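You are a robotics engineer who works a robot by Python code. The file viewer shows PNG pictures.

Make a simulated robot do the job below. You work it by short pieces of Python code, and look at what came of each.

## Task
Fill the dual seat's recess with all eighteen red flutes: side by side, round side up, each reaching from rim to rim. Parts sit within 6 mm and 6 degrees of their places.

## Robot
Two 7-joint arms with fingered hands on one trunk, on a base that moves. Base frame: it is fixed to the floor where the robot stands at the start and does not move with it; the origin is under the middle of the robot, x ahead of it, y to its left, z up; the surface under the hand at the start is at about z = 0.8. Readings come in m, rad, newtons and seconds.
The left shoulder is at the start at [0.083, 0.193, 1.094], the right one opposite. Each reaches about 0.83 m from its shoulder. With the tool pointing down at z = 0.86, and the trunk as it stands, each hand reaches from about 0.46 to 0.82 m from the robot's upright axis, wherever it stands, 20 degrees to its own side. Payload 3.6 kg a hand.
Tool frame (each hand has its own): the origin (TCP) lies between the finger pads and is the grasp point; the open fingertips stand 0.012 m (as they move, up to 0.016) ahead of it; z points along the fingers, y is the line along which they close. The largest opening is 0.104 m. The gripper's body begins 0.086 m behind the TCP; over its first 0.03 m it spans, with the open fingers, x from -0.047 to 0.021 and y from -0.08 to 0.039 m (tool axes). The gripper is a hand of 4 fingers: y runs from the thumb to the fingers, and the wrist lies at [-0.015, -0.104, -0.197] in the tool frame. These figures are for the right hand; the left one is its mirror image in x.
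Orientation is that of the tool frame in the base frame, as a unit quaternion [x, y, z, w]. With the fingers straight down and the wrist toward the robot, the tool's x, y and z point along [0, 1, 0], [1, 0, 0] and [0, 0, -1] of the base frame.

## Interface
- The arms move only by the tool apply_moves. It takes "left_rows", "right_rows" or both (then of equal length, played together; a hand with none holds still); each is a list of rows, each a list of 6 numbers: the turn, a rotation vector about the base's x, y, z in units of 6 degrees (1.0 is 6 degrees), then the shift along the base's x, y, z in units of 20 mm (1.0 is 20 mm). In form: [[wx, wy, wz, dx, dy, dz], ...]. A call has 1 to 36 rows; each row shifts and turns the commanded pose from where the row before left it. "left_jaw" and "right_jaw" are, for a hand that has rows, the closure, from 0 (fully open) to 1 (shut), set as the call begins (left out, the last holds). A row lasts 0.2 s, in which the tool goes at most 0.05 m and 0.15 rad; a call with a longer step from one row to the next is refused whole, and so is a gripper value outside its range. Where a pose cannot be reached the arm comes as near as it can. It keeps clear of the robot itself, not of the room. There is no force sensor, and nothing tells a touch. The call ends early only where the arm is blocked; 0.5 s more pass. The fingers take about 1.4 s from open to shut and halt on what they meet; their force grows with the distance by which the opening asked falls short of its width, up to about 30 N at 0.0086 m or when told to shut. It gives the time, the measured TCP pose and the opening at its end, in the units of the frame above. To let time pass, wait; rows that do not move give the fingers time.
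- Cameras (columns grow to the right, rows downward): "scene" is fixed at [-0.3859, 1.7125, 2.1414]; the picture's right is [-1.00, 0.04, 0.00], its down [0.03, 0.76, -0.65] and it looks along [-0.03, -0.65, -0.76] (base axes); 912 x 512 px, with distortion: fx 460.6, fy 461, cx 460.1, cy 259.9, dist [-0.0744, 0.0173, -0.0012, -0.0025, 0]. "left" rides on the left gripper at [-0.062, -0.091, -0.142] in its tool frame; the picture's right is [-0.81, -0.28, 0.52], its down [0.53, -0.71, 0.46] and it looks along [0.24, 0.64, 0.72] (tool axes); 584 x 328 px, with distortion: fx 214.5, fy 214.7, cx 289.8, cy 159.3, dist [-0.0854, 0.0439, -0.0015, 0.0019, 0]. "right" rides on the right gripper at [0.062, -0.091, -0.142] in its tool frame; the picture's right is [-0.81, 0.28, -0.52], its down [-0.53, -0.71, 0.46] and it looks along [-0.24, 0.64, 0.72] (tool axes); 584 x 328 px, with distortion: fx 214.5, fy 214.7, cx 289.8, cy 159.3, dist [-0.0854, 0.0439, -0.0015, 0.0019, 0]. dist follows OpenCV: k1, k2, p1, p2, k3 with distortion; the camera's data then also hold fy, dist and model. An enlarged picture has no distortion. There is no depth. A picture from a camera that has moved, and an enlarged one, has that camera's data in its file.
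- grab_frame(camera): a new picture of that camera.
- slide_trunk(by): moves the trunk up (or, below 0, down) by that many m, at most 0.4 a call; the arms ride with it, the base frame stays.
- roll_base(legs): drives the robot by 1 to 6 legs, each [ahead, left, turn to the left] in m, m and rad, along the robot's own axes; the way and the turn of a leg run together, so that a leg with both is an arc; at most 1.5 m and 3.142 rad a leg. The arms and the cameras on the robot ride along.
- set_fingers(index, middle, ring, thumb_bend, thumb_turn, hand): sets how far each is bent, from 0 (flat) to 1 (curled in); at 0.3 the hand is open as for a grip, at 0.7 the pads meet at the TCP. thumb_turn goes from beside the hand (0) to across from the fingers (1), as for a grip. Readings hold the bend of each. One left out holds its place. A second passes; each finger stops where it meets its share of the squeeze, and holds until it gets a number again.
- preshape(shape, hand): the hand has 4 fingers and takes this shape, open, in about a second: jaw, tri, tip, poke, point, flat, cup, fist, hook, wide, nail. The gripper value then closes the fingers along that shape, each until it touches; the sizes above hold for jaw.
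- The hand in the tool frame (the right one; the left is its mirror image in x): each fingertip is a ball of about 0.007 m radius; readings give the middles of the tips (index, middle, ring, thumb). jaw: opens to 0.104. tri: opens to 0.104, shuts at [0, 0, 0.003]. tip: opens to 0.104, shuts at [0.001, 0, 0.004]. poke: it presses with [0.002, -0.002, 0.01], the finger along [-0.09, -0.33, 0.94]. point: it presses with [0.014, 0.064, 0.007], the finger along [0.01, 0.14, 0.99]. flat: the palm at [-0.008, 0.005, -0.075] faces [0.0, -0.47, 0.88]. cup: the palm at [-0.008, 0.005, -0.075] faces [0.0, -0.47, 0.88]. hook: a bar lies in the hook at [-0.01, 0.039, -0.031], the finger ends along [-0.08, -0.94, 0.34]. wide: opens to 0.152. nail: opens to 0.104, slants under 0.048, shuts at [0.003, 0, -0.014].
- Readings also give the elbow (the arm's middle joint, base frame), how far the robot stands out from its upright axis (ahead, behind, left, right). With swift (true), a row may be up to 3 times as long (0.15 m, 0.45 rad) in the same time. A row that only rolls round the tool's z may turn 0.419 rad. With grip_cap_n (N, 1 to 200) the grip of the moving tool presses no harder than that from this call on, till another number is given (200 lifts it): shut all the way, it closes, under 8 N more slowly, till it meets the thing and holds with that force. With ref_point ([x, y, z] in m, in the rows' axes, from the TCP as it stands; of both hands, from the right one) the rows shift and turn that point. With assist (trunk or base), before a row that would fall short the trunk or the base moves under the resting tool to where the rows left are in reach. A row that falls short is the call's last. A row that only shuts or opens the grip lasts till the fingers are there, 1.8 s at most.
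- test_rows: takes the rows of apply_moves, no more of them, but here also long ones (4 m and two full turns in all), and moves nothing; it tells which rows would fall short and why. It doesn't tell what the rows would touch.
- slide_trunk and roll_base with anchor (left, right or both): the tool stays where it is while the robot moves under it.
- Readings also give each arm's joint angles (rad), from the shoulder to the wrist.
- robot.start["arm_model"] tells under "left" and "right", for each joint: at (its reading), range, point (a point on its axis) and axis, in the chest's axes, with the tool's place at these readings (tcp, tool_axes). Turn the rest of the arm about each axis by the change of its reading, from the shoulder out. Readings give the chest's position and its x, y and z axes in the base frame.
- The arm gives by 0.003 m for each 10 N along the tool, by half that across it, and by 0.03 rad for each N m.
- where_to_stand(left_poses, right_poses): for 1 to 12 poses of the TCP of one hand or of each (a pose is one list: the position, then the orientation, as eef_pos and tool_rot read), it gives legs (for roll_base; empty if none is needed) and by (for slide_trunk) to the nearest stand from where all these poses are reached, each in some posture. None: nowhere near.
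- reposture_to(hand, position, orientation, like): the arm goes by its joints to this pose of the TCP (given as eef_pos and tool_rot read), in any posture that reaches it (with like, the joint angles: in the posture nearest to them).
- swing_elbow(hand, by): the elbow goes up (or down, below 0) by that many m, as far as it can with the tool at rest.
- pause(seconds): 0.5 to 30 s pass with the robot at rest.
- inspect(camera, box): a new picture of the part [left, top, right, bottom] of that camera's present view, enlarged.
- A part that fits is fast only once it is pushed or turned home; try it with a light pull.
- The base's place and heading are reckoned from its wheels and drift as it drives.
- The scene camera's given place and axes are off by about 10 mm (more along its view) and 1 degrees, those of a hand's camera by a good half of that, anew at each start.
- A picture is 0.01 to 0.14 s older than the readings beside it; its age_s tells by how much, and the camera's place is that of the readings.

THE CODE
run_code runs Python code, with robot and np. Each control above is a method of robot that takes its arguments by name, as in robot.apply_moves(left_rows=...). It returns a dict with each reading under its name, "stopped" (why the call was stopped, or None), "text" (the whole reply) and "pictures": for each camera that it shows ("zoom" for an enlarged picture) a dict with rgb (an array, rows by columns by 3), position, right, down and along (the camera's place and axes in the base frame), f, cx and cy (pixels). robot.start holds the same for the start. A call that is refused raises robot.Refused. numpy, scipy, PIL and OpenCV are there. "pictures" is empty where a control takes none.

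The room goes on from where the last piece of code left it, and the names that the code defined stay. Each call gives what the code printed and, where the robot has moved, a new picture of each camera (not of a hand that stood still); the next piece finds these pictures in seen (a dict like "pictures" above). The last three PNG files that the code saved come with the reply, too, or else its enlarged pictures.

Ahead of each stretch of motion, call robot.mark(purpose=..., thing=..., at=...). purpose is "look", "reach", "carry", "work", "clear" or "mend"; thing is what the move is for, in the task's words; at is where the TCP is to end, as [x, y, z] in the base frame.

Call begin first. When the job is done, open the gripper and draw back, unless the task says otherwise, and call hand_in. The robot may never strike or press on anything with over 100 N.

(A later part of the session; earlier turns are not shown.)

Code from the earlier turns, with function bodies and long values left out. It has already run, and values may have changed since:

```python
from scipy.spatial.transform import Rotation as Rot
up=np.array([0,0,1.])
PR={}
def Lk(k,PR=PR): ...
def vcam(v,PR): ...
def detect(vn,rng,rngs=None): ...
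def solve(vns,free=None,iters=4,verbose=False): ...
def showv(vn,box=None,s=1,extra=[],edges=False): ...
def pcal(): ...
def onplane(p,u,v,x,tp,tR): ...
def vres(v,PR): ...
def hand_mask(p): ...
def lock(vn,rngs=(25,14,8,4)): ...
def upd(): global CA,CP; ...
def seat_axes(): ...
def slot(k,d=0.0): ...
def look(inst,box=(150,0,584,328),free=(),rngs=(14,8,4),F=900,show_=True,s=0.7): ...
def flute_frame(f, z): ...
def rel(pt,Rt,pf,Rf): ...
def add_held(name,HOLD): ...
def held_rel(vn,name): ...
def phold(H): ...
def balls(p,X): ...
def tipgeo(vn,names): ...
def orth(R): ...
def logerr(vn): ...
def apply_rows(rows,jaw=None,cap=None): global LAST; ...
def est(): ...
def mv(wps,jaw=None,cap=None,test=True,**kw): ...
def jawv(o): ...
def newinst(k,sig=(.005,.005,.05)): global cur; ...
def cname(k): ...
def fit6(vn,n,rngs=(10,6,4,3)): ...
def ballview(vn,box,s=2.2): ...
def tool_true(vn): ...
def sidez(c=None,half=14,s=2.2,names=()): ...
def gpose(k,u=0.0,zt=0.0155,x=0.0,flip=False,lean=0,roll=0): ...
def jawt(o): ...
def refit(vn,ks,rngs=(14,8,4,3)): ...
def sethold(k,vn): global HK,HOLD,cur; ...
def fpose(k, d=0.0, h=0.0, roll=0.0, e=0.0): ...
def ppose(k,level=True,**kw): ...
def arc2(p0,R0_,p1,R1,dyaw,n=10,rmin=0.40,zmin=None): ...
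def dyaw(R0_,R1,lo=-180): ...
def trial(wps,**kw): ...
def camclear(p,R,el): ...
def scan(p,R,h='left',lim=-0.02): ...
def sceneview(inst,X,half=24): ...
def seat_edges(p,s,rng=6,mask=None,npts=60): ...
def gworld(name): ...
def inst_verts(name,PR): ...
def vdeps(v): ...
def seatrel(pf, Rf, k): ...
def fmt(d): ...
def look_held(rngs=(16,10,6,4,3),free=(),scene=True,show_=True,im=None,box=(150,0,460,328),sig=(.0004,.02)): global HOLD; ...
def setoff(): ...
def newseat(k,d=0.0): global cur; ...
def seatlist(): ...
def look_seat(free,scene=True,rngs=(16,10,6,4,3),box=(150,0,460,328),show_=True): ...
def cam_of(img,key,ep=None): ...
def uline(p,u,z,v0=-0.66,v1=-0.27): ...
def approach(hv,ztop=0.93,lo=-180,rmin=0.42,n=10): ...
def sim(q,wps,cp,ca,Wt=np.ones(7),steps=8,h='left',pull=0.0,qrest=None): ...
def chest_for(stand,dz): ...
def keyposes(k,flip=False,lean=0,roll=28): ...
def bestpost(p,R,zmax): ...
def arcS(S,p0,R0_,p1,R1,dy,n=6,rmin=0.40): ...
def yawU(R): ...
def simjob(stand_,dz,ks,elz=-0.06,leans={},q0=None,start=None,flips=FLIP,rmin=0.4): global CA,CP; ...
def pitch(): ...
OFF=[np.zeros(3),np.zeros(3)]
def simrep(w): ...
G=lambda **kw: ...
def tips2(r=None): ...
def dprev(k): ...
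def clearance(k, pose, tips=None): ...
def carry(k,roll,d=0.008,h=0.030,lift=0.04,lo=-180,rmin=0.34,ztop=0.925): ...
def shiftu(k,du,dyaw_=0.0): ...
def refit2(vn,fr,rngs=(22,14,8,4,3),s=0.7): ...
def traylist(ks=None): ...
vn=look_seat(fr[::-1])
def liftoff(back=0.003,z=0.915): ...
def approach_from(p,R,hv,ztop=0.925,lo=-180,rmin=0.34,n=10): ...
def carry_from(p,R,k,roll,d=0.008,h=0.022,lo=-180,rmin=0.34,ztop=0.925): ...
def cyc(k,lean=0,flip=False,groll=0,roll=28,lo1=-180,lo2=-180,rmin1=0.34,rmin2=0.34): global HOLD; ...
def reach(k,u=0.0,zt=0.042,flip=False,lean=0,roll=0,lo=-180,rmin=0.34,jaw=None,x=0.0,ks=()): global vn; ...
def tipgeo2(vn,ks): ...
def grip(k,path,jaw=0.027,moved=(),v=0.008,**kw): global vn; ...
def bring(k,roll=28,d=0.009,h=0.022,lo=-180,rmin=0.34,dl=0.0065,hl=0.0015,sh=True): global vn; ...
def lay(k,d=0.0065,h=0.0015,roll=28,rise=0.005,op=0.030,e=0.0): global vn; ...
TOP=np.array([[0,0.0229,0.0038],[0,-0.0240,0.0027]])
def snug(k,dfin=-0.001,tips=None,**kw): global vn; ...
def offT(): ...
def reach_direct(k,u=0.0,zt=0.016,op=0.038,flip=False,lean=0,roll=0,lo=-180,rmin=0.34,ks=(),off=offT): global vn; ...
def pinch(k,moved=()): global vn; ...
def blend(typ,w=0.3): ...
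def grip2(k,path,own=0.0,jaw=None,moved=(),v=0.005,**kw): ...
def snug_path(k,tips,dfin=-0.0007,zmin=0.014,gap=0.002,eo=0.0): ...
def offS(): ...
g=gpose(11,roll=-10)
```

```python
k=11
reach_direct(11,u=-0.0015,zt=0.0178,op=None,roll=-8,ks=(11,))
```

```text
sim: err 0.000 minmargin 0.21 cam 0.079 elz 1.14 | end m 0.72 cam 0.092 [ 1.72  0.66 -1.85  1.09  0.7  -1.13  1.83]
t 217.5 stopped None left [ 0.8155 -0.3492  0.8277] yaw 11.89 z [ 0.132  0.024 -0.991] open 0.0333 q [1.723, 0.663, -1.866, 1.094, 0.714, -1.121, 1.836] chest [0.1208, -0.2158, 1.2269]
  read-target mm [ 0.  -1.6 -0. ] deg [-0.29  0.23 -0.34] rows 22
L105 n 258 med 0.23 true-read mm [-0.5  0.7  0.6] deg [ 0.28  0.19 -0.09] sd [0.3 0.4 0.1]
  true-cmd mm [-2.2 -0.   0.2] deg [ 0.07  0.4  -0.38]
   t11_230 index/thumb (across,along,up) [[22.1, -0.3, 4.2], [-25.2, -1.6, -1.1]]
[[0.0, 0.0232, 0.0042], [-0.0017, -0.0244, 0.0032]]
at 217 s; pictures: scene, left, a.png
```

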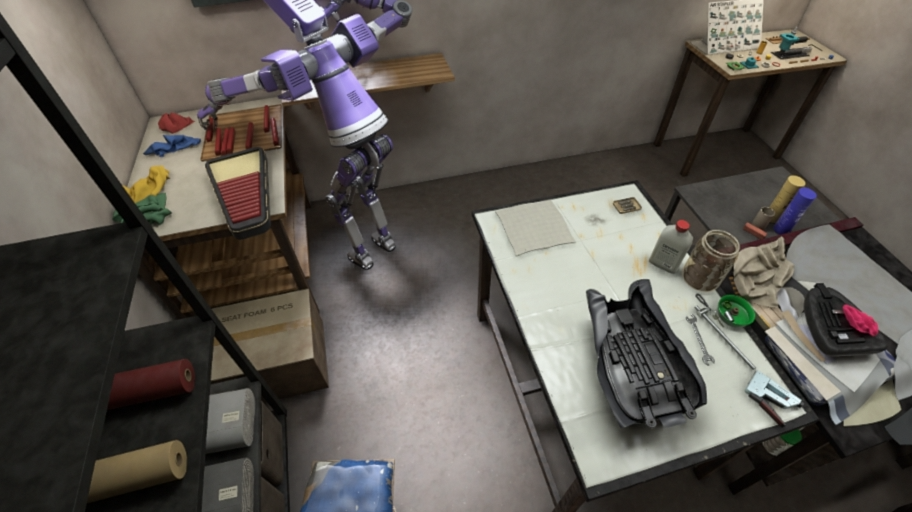

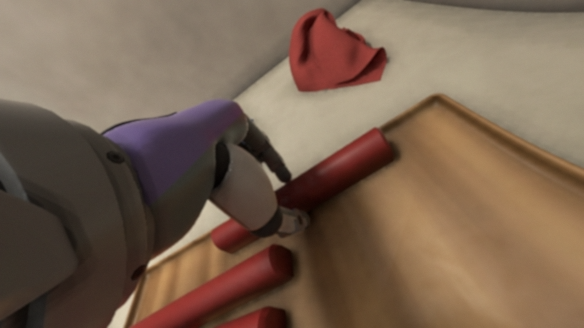

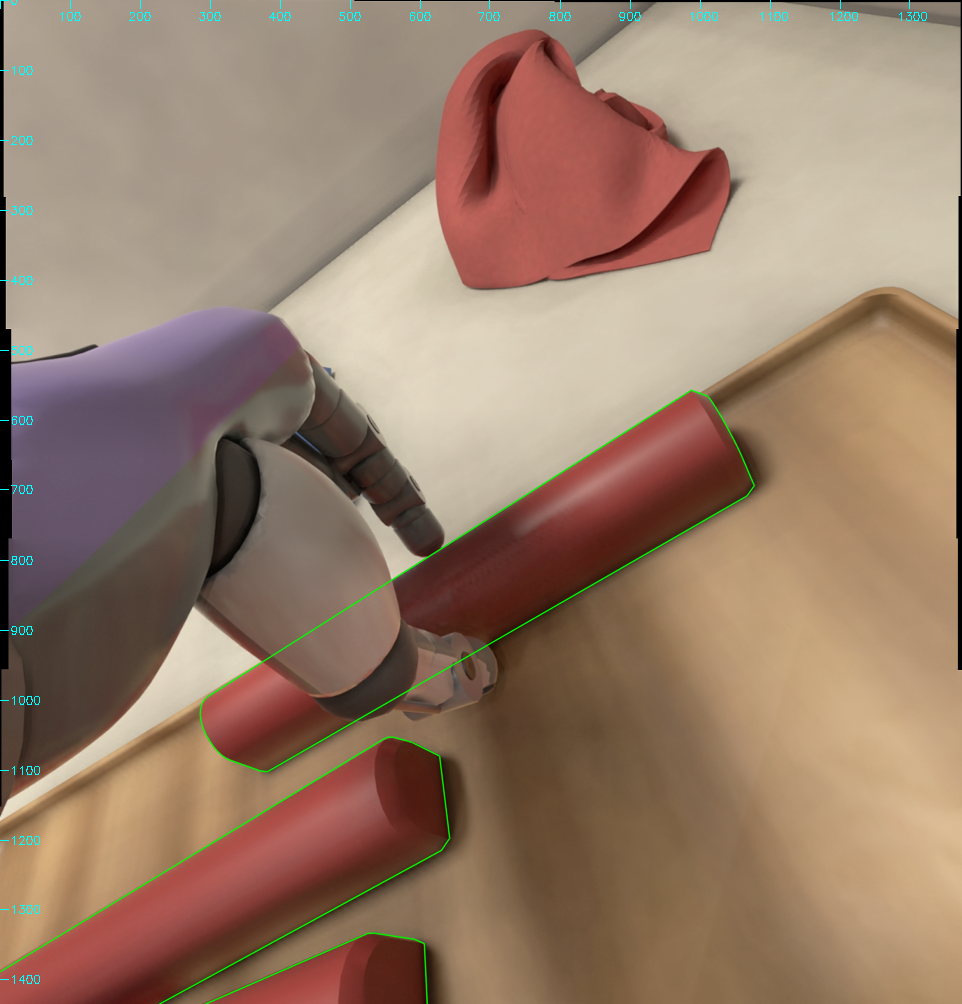

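```python
pinch(11)
```

```text
t 218.6 stopped None left [ 0.8157 -0.349   0.8282] yaw 11.89 z [ 0.132  0.024 -0.991] open 0.0238 q [1.724, 0.665, -1.866, 1.096, 0.712, -1.121, 1.836] chest [0.1207, -0.2157, 1.2269]
[[0.0003, 0.0185, 0.0026], [0.0003, -0.0168, 0.0017]]
L106 n 257 med 0.21 true-read mm [-0.3  1.6  0.8] deg [ 0.09 -0.38  0.11] sd [0.5 0.5 0.2]
  true-cmd mm [-1.8  1.1  0.9] deg [-0.11 -0.17 -0.18]
   t11_232 index/thumb (across,along,up) [[17.7, 0.1, 6.0], [-17.4, 0.2, 1.9]]
11:(0.7289,-0.5056,12.2)
at 219 s; pictures: scene, left, a.png
```

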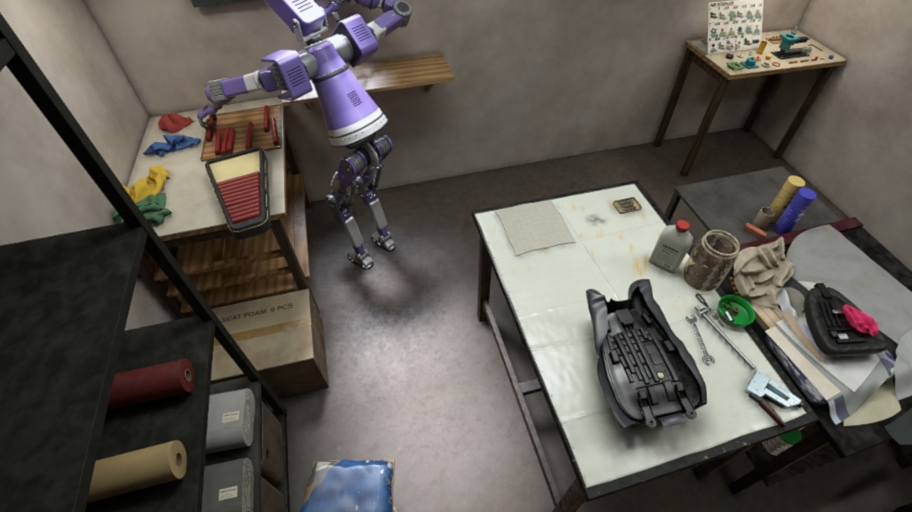

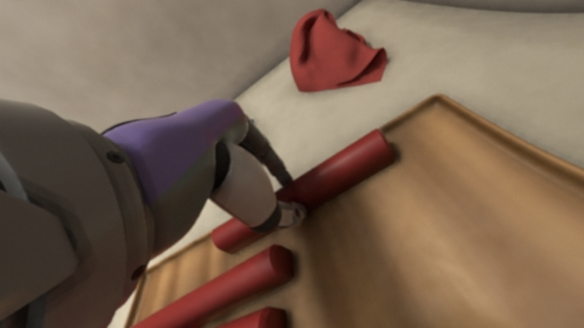

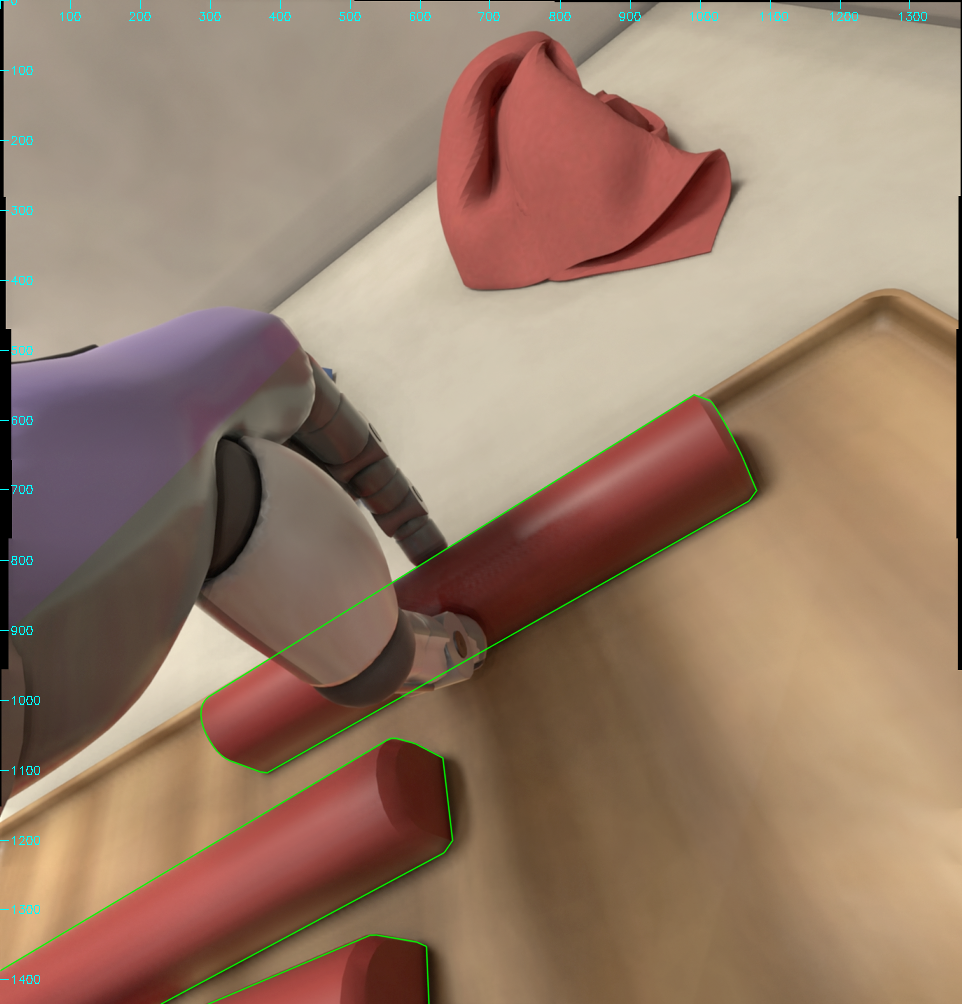

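```python
sethold(k,vn)
robot.mark(purpose='carry',thing='red flute 12 of 18',at=ppose(k,d=0.006,h=0.0015,roll=28)[0].round(3).tolist())
p,R=est(); mv([(p+up*0.02,R)],v=0.015,ramp=1)
print(tips2().round(4).tolist())
vn=look_held(scene=False,sig=(.001,.03)); setoff()
```

```text
hold axis centre mm [0.2 0.1 6.6] across [0.003 0.99  0.141] along [ 1.    -0.003 -0.004] up [-0.004  0.141 -0.99 ]
t 219.7 stopped None left [ 0.8145 -0.3476  0.8487] yaw 11.88 z [ 0.133  0.025 -0.991] open 0.0233 q [1.758, 0.693, -1.85, 1.152, 0.719, -1.164, 1.819] chest [0.1207, -0.2157, 1.2269]
  read-target mm [-0.9 -0.2 -0.3] deg [-0.    0.3  -0.11] rows 3
[[0.0001, 0.0173, 0.0044], [0.0004, -0.0165, 0.0022]]
L107 n,med [(256, 0.16)] sd [0.4 0.4 0.3]
  true-cmd mm [-2.5  0.1  1.4] deg [-0.09 -0.07 -0.12]
hold axis centre mm [0.1 0.7 7.2] across [0.019 0.989 0.147] along [ 1.    -0.018 -0.007] up [-0.004  0.147 -0.989]
  in seat: d=516.3 h=-24.1 e=107.1 roll=0.4 pitch=0.1 yaw=81.4
at 220 s; pictures: scene, left, a.png
```

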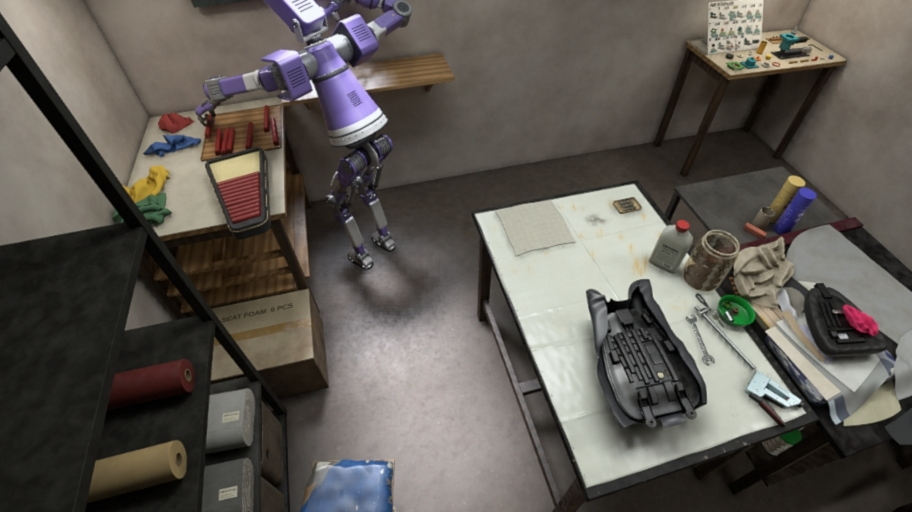

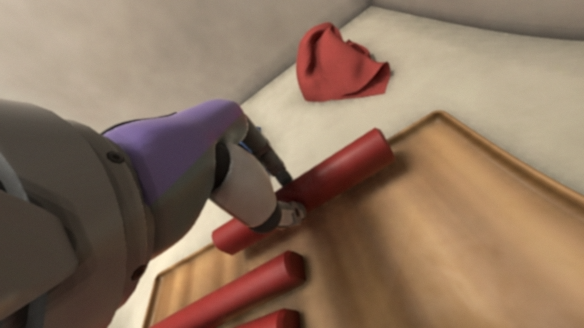

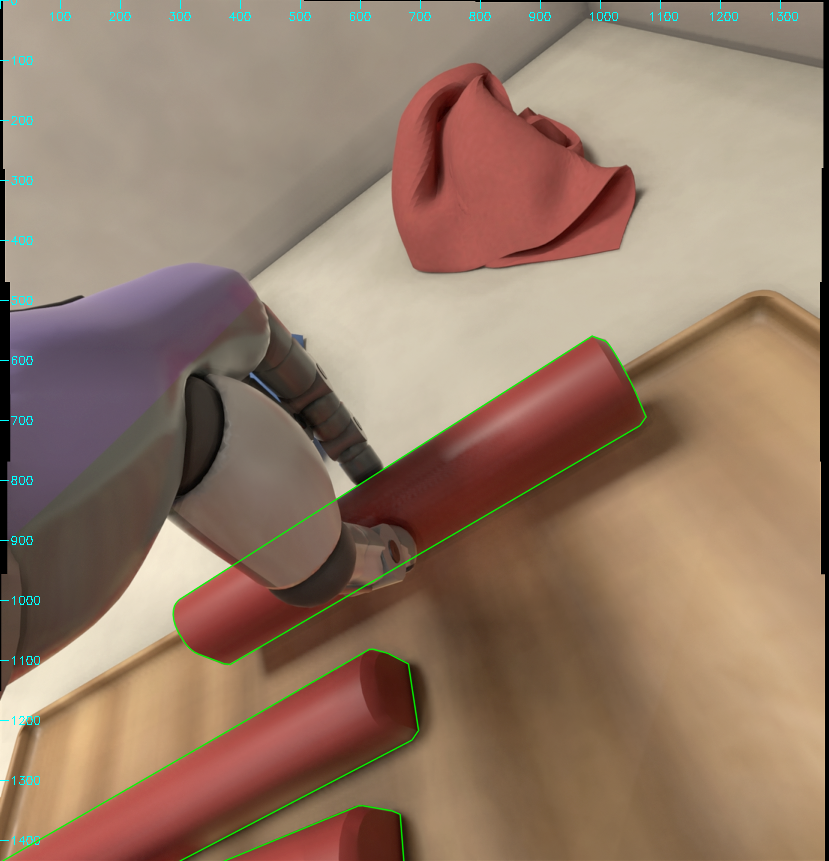

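```python
offS()
bring(11,roll=28,d=0.008,dl=0.0055,sh=False)
```

```text
sim: err 0.000 minmargin 0.23 cam 0.078 elz 1.19 | end m 0.25 cam 0.081 [ 1.89  2.31 -1.89  2.04  1.7  -0.99 -0.83]
t 224.0 stopped None left [0.5393 0.0874 0.9006] yaw -69.26 z [-0.128  0.315 -0.94 ] open 0.0216 q [1.899, 2.316, -1.887, 2.053, 1.676, -1.005, -0.81] chest [0.1209, -0.2144, 1.2278]
  read-target mm [-0.2 -1.5  1.1] deg [ 0.41 -0.15 -0.02] rows 19
L108 n,med [(697, 0.31), (346, 0.22)] sd [0.2 0.1 0. ]
  true-cmd mm [ 1.3 -1.3  0.6] deg [-0.07  0.09 -0.05]
hold axis centre mm [0.4 0.1 7.8] across [0.    0.989 0.146] along [ 1.    -0.001  0.004] up [ 0.004  0.146 -0.989]
  in seat: d=9.4 h=23.6 e=0.6 roll=28.0 pitch=-0.9 yaw=-0.8
[[31.6 18.6 11.6 40.6]
 [ 0.  31.1 23.1 11.6]]
at 224 s; pictures: scene, left, a.png
```

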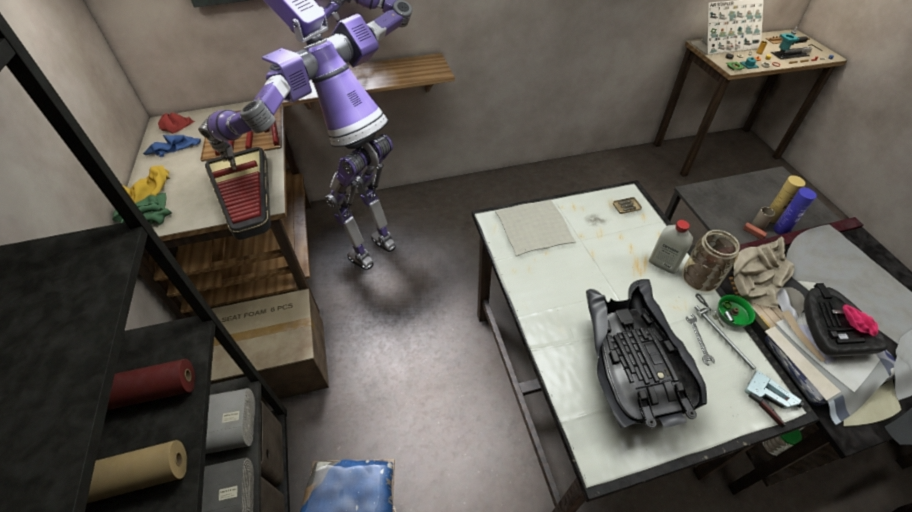

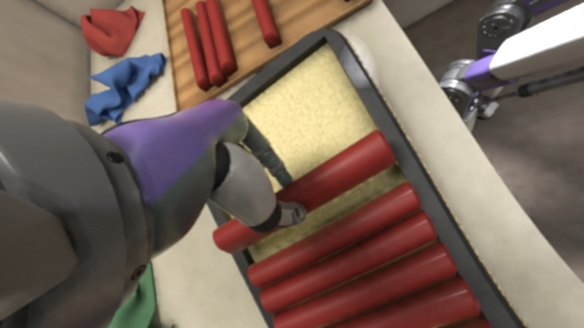

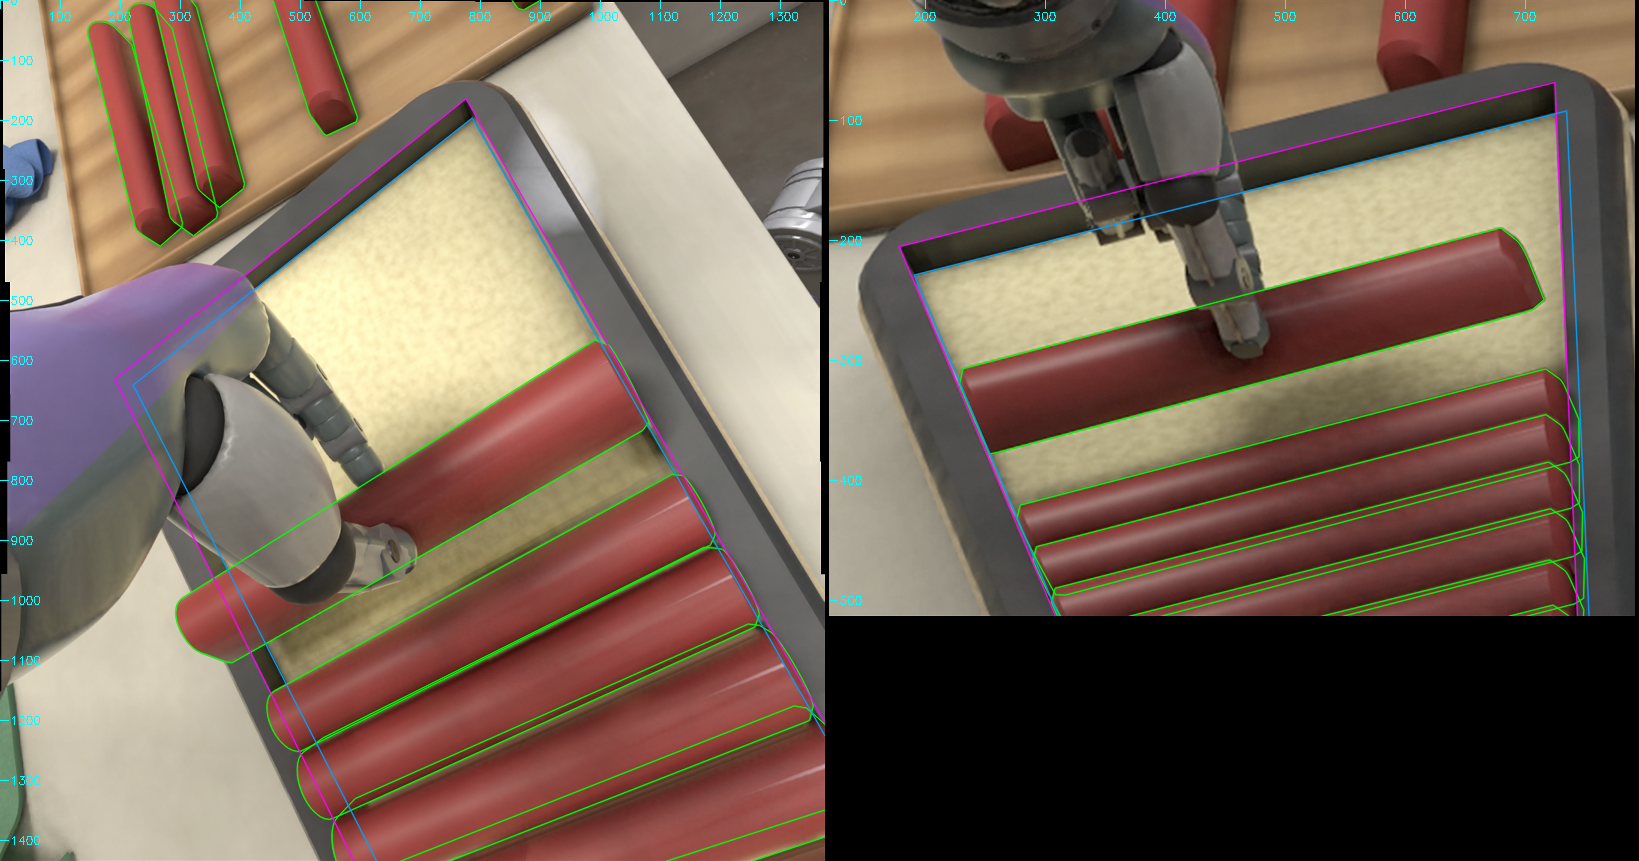

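```python
def lay(k,d=0.0065,h=0.0015,roll=28,rise=0.005,op=0.030,e=0.0,droll=0.0):
    global vn
    P=ppose(k,d=d,h=h,roll=roll,e=e); a,b=seat_axes()
    mv([P],v=0.012,ramp=1.5)
    mv([(P[0]+up*rise,Rot.from_rotvec(np.cross(a,up)*np.radians(droll)).as_matrix()@P[1])],jaw=jawv(op),n=2,ramp=1)
    n=newseat(k,d+0.002)
    vn=look_seat([n]); setoff()
    print(clearance(k,est(),TOP).tolist())
blend([0.1,0.0,-0.9],0.35)
lay(11,d=0.005,h=0.0015,rise=0.002,droll=7)
```

```text
t 225.4 stopped None left [0.5374 0.0896 0.879 ] yaw -67.95 z [-0.121  0.312 -0.942] open 0.0216 q [1.925, 2.318, -1.965, 2.037, 1.634, -0.941, -0.812] chest [0.1203, -0.2161, 1.2261]
  read-target mm [-1.  -1.3 -0.4] deg [-0.04 -0.1   0.3 ] rows 4
t 226.2 stopped None left [0.5358 0.0922 0.881 ] yaw -67.95 z [-0.161  0.421 -0.893] open 0.0269 q [1.855, 2.244, -1.927, 2.073, 1.522, -0.988, -0.644] chest [0.1201, -0.2161, 1.2261]
  read-target mm [-2.6  1.3 -0.4] deg [ 0.24 -0.2   0.18] rows 2
L110 n,med [(709, 0.25), (375, 0.28)]
  true-cmd mm [ 0.1 -0.3 -0.3] deg [-0.22 -0.09  0.12]
0:(d-0.8 e-0.4 y-0.7) 1:(d-1.2 e0.3 y-0.1) 2:(d-1.8 e0.7 y0.1) 3:(d-2.3 e0.0 y0.1) 4:(d0.2 e1.5 y-1.3) 5:(d-1.0 e0.6 y-1.7) 6:(d-1.9 e1.4 y-2.3) 7:(d-1.6 e0.1 y-1.3) 8:(d-2.0 e0.1 y-1.1) 9:(d-1.9 e0.2 y-0.6) 10:(d-2.3 e-0.3 y-0.4) 11:(d4.5 e-0.7 y1.8)
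[[34.8, 17.0, 10.0, 43.7], [-6.7, 38.8, 30.8, 10.8]]
at 226 s; pictures: scene, left, a.png
```

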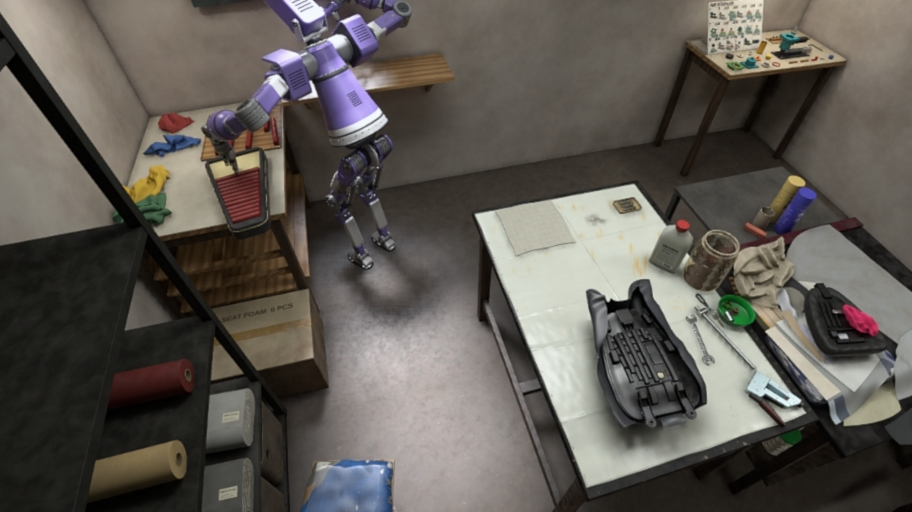

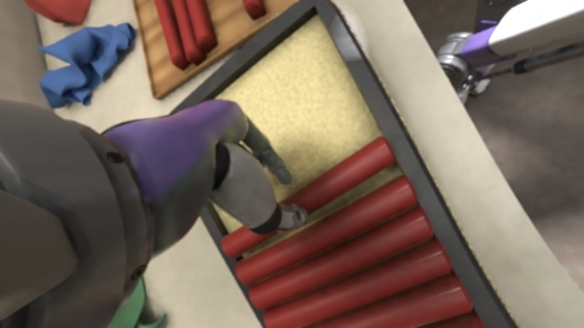

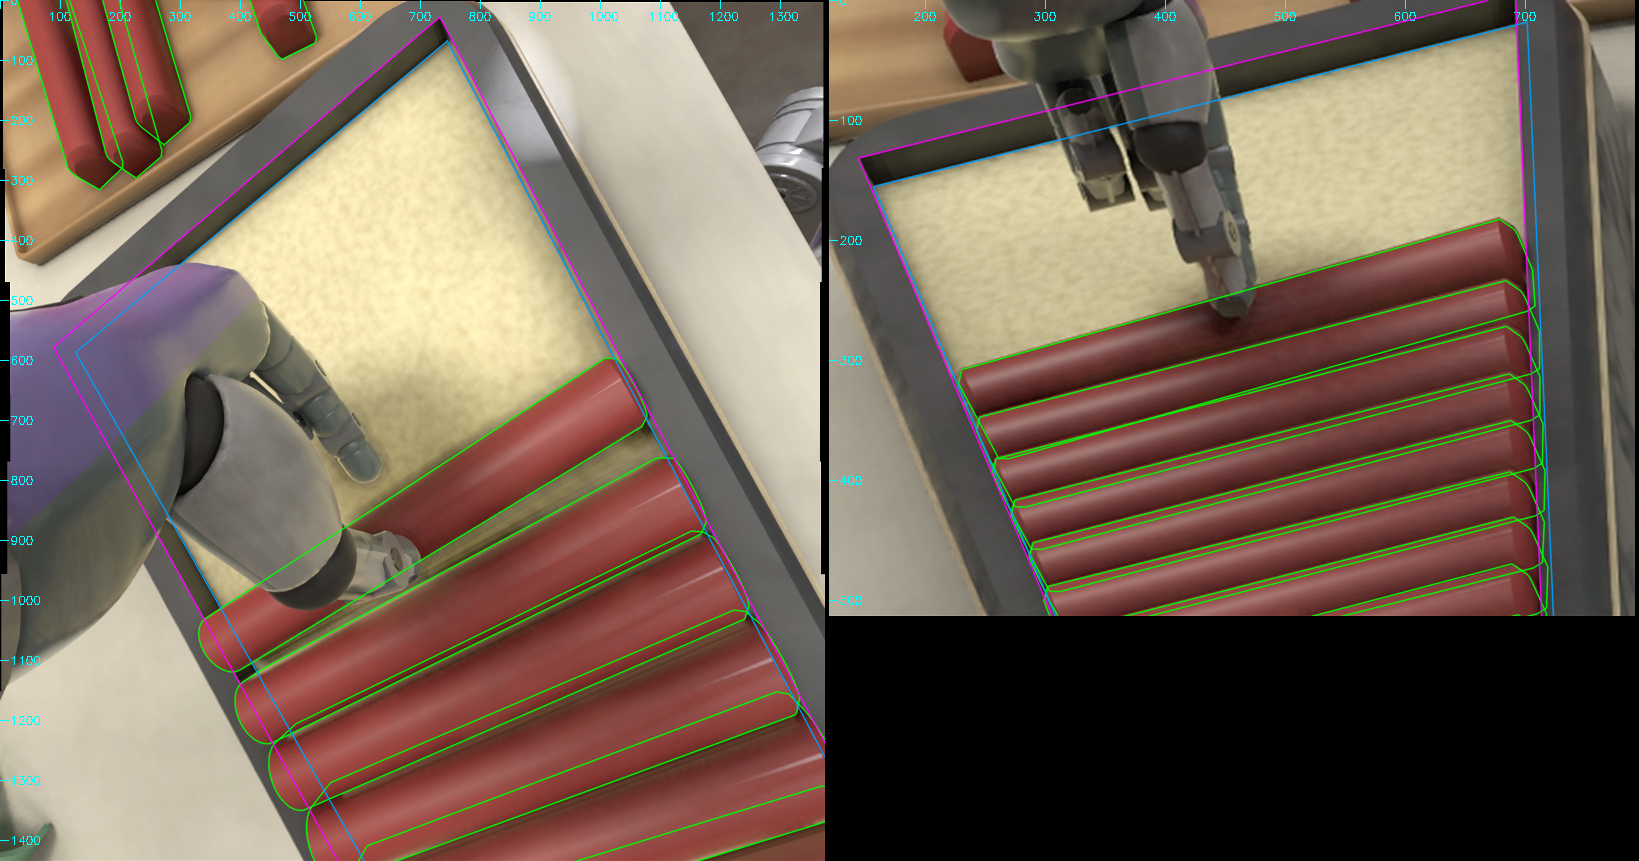

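```python
snug(11,dfin=-0.0015,eo=-0.001)
w1,w2=cyc(12)
```

```text
snug shift 16.9 dz -0.5 e -0.4 [[17.9, 16.5, 9.5, 26.8], [-23.6, 38.3, 30.3, 2.1]]
t 227.5 stopped None left [0.5297 0.1068 0.8807] yaw -67.95 z [-0.161  0.421 -0.893] open 0.0311 q [1.845, 2.281, -1.93, 2.061, 1.545, -0.979, -0.703] chest [0.1202, -0.2161, 1.2261]
  read-target mm [-1.6  0.1 -0.2] deg [ 0.38 -0.01  0.02] rows 5
L112 n,med [(729, 0.23), (374, 0.22)]
  true-cmd mm [-0.2 -0.8 -0.5] deg [-0.14 -0.04  0.06]
0:(d-0.8 e-0.4 y-0.7) 1:(d-1.2 e0.3 y-0.1) 2:(d-1.8 e0.7 y0.1) 3:(d-2.3 e0.0 y0.1) 4:(d0.2 e1.5 y-1.3) 5:(d-1.0 e0.6 y-1.7) 6:(d-1.9 e1.4 y-2.3) 7:(d-1.6 e0.1 y-1.3) 8:(d-2.0 e0.1 y-1.1) 9:(d-2.0 e0.3 y-0.6) 10:(d-2.3 e-0.3 y-0.4) 11:(d-1.7 e-0.8 y0.4)
[[17.4, 16.2, 9.2, 26.4], [-22.6, 37.8, 29.8, 1.9]]
12 0 reach err 0.000 minmargin 0.26 cam 0.080 elz 1.17 | end m 0.62 cam 0.092 [ 1.73  1.11 -1.92  1.89  0.61 -1.32  2.07]
12 0 carry err 0.000 minmargin 0.36 cam 0.080 elz 1.20 | end m 0.36 cam 0.084 [ 1.87  2.2  -1.92  2.06  1.51 -1.02 -0.61]
at 228 s; pictures: scene, left, a.png
```

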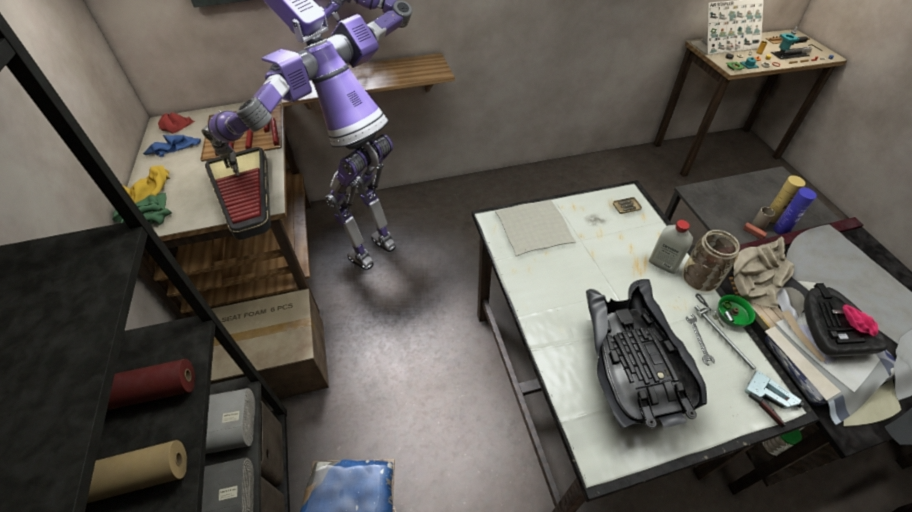

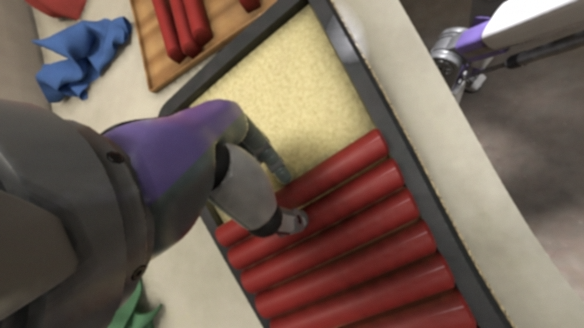

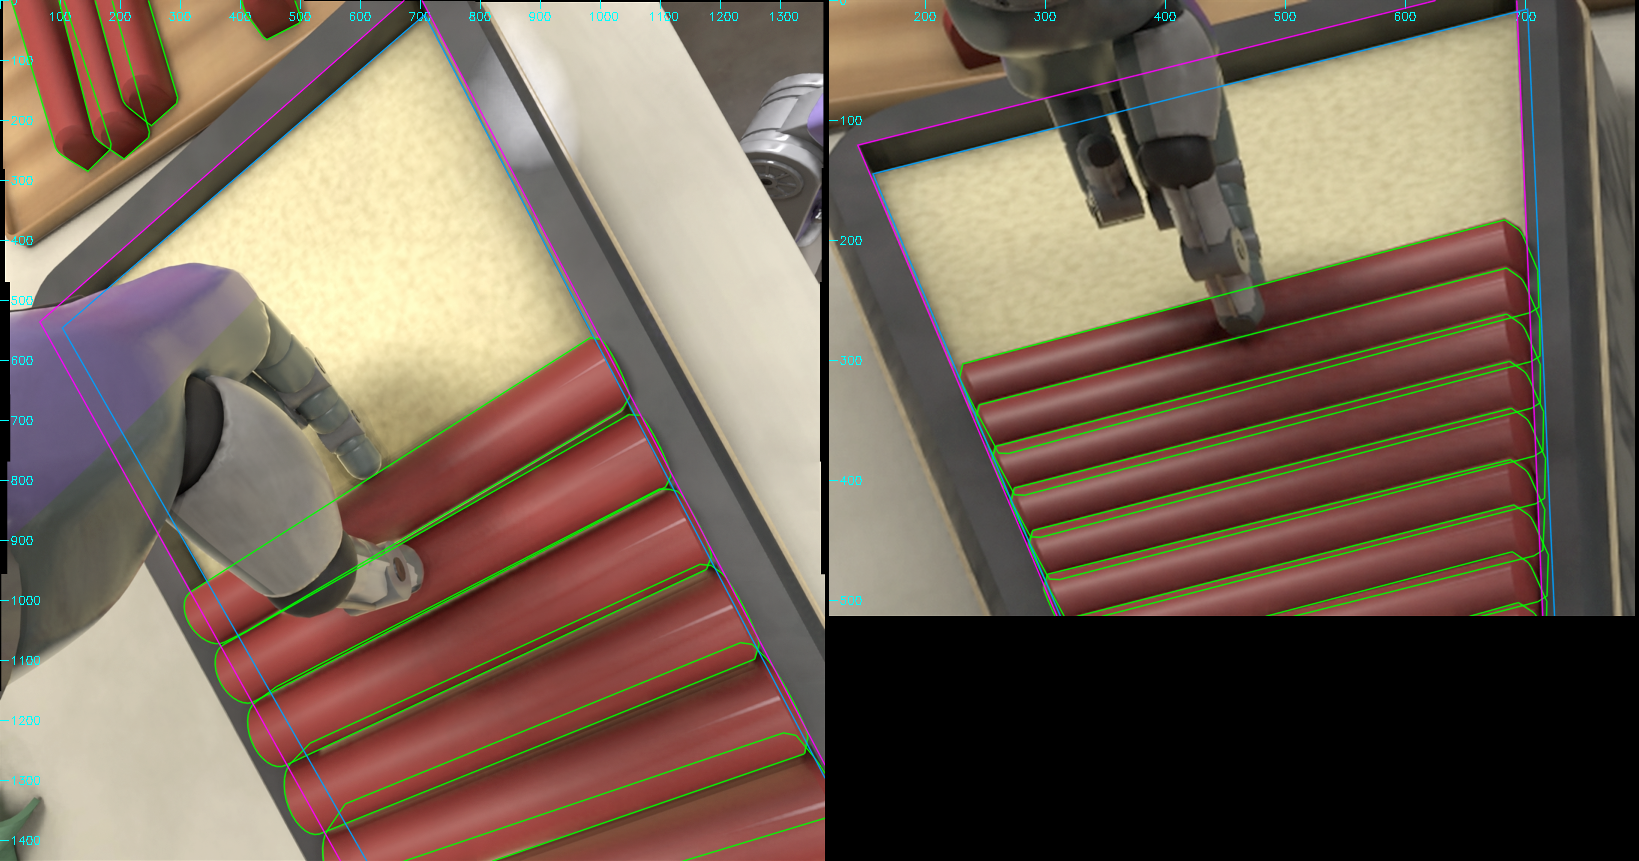

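```python
k=12
offT()
reach(12,u=-0.0114,zt=0.043,ks=(12,13,14))
```

```text
sim: err 0.000 minmargin 0.25 cam 0.080 elz 1.18 | end m 0.53 cam 0.092 [ 1.78  1.15 -1.9   1.98  0.64 -1.39  2.05]
t 231.6 stopped None left [ 0.6679 -0.2404  0.8542] yaw 10.71 z [-0.002 -0.006 -1.   ] open 0.0311 q [1.827, 1.147, -1.957, 1.99, 0.649, -1.372, 2.066] chest [0.1217, -0.2158, 1.2259]
  read-target mm [-0.5  2.7  1.4] deg [-0.34  0.13 -0.31] rows 18
L114 n 337 med 0.26 true-read mm [ 1.1 -1.4 -0.2] deg [ 0.43 -0.33  0.07] sd [0.3 0.2 0.1]
  true-cmd mm [-1.1  2.1  0.8] deg [ 0.18 -0.22 -0.2 ]
   t12_244 index/thumb (across,along,up) [[12.8, 1.5, 26.9], [-32.7, 1.9, 28.2]]
   t13_245 index/thumb (across,along,up) [[-12.9, -4.7, 26.9], [-58.4, -4.3, 28.2]]
   t14_246 index/thumb (across,along,up) [[-47.7, 10.0, 26.9], [-93.1, 13.0, 28.2]]
[[-0.0002, 0.0222, 0.0042], [0.0, -0.0233, 0.0027]]
at 232 s; pictures: scene, left, a.png
```

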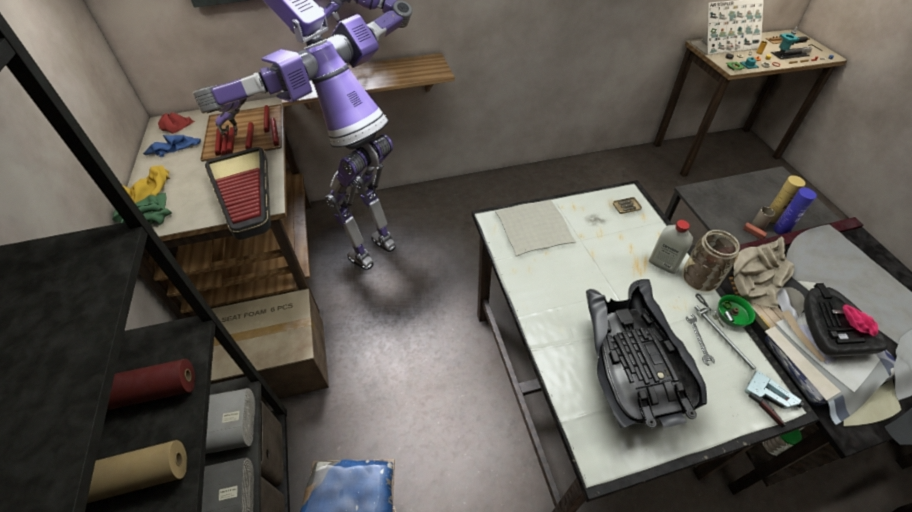

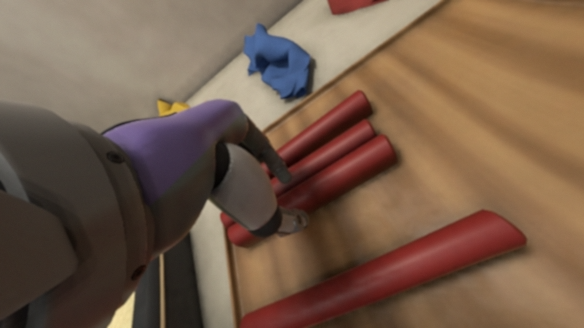

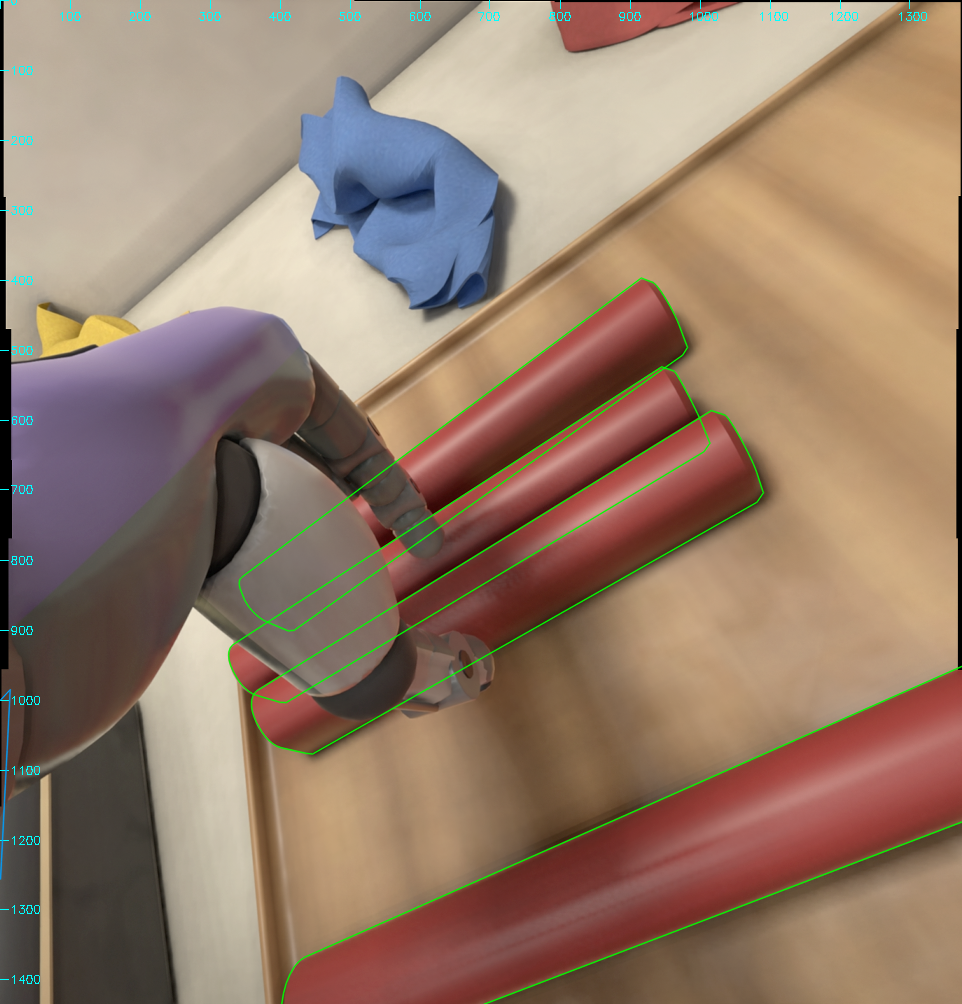

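```python
blend([-1.4,1.2,-0.2],0.5)
grip2(12,[(-11,31),(-16,28),(-27.5,26),(-23,21),(-21.5,15.8)],own=-21,moved=[(13,0,0)],v=[0.008,0.004,0.005,0.005,0.005])
```

```text
t 233.7 stopped None left [ 0.6584 -0.2464  0.8266] yaw 11.12 z [-0.002 -0.006 -1.   ] open 0.0315 q [1.751, 1.096, -1.958, 1.957, 0.6, -1.363, 2.136] chest [0.1217, -0.216, 1.2259]
  read-target mm [-0.1 -1.4  1. ] deg [-0.34  0.13  0.1 ] rows 9
t 235.0 stopped None left [ 0.6584 -0.2464  0.8269] yaw 11.12 z [-0.004 -0.007 -1.   ] open 0.0219 q [1.751, 1.098, -1.958, 1.957, 0.6, -1.363, 2.136] chest [0.1217, -0.216, 1.2259]
[[0.0002, 0.0169, 0.0042], [-0.0003, -0.0175, 0.0027]]
L115 n 434 med 0.19 true-read mm [ 0.6  0.8 -0.5] deg [ 0.3  -0.31  0.09] sd [0.3 0.2 0.1]
  true-cmd mm [-0.7  1.1  1.2] deg [ 0.06 -0.33 -0.01]
   t13_249 index/thumb (across,along,up) [[-28.8, -6.0, -0.8], [-63.2, -6.5, 0.7]]
   t12_250 index/thumb (across,along,up) [[17.9, 0.0, -0.8], [-16.5, -0.5, 0.7]]
12:(0.5944,-0.3741,11.1) 13:(0.6412,-0.3686,11.2)
at 235 s; pictures: scene, left, a.png
```

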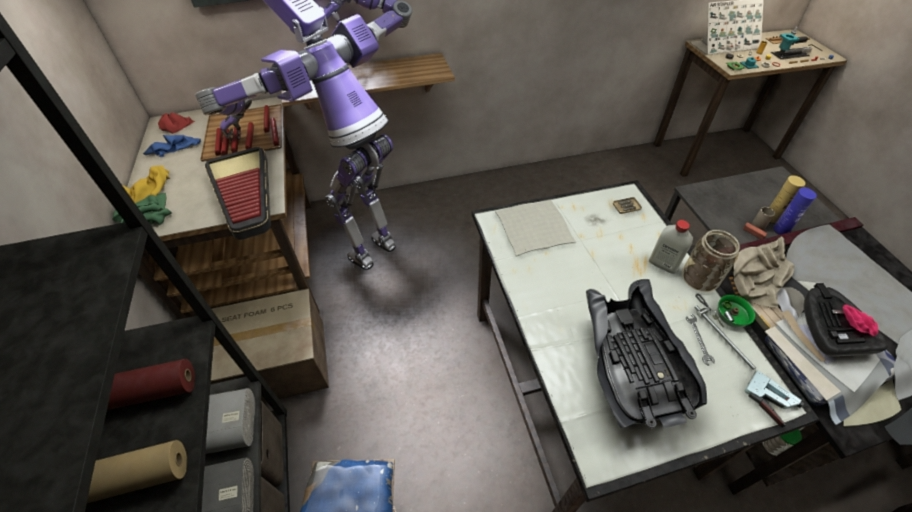

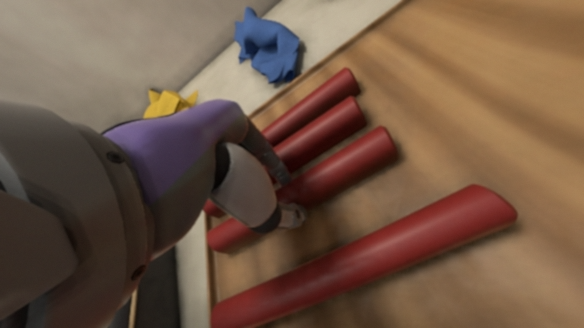

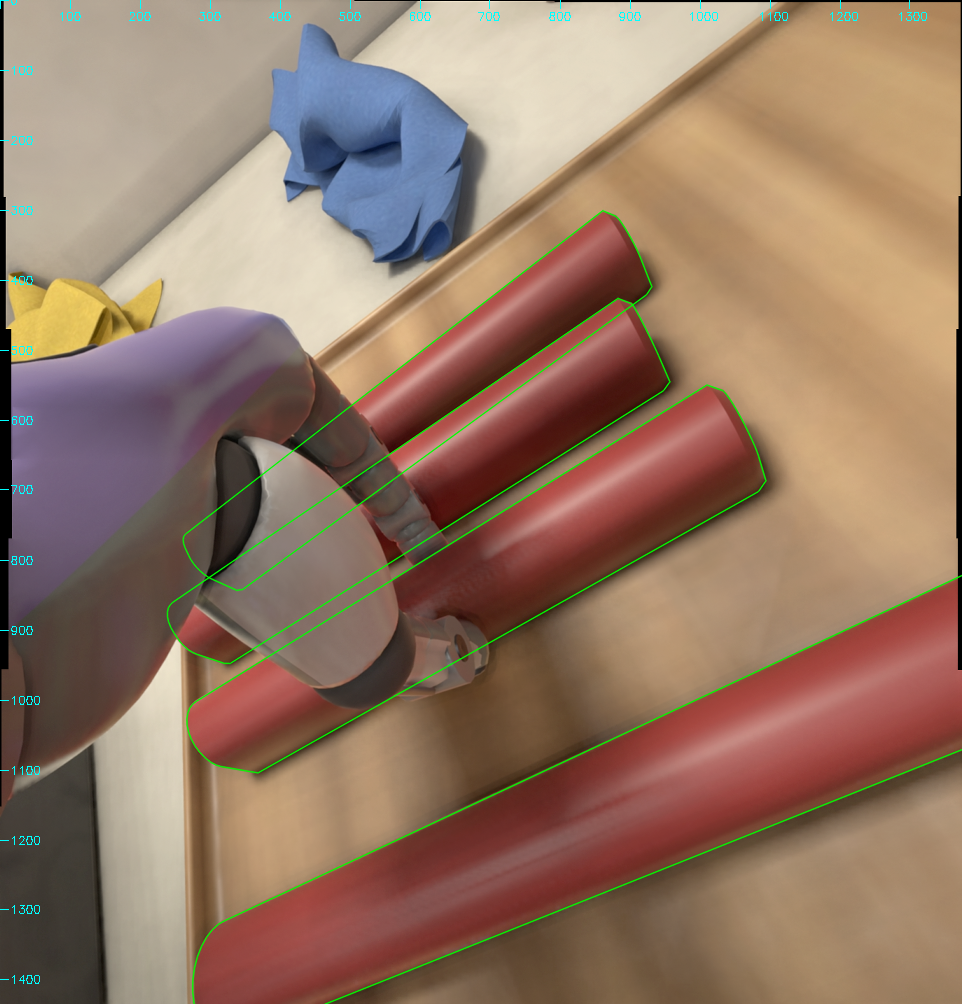

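```python
def offS(): OFF[0]=np.array([0.4,-0.3,-0.4])/1000; OFF[1]=np.radians([-0.15,-0.05,0.0])
offS()
bring(12,d=0.008,dl=0.0055)
```

```text
hold axis centre mm [ 0.2 -1.   3.9] across [-0.002  1.     0.001] along [ 1.     0.002 -0.003] up [-0.003  0.001 -1.   ]
sim: err 0.000 minmargin 0.35 cam 0.080 elz 1.20 | end m 0.39 cam 0.083 [ 1.91  2.18 -1.89  2.1   1.5  -1.09 -0.54]
t 239.3 stopped None left [0.5462 0.0634 0.8965] yaw -67.91 z [-0.178  0.434 -0.883] open 0.0218 q [1.901, 2.182, -1.887, 2.105, 1.494, -1.084, -0.527] chest [0.1212, -0.2151, 1.2265]
  read-target mm [-3.2 -0.4  1. ] deg [0.06 0.01 0.21] rows 19
L116 n,med [(680, 0.3), (358, 0.23)] sd [0.2 0.1 0. ]
  true-cmd mm [-0.6 -0.3  0.1] deg [-0.37  0.2   0.1 ]
hold axis centre mm [ 0.1 -0.8  4.4] across [ 0.006  1.    -0.005] along [ 1.    -0.006 -0.003] up [-0.003 -0.005 -1.   ]
  in seat: d=7.8 h=22.0 e=-1.0 roll=27.4 pitch=0.0 yaw=0.4
[[30.  13.   6.  38.4]
 [ 0.4 30.6 22.6 11.2]]
at 239 s; pictures: scene, left, a.png
```

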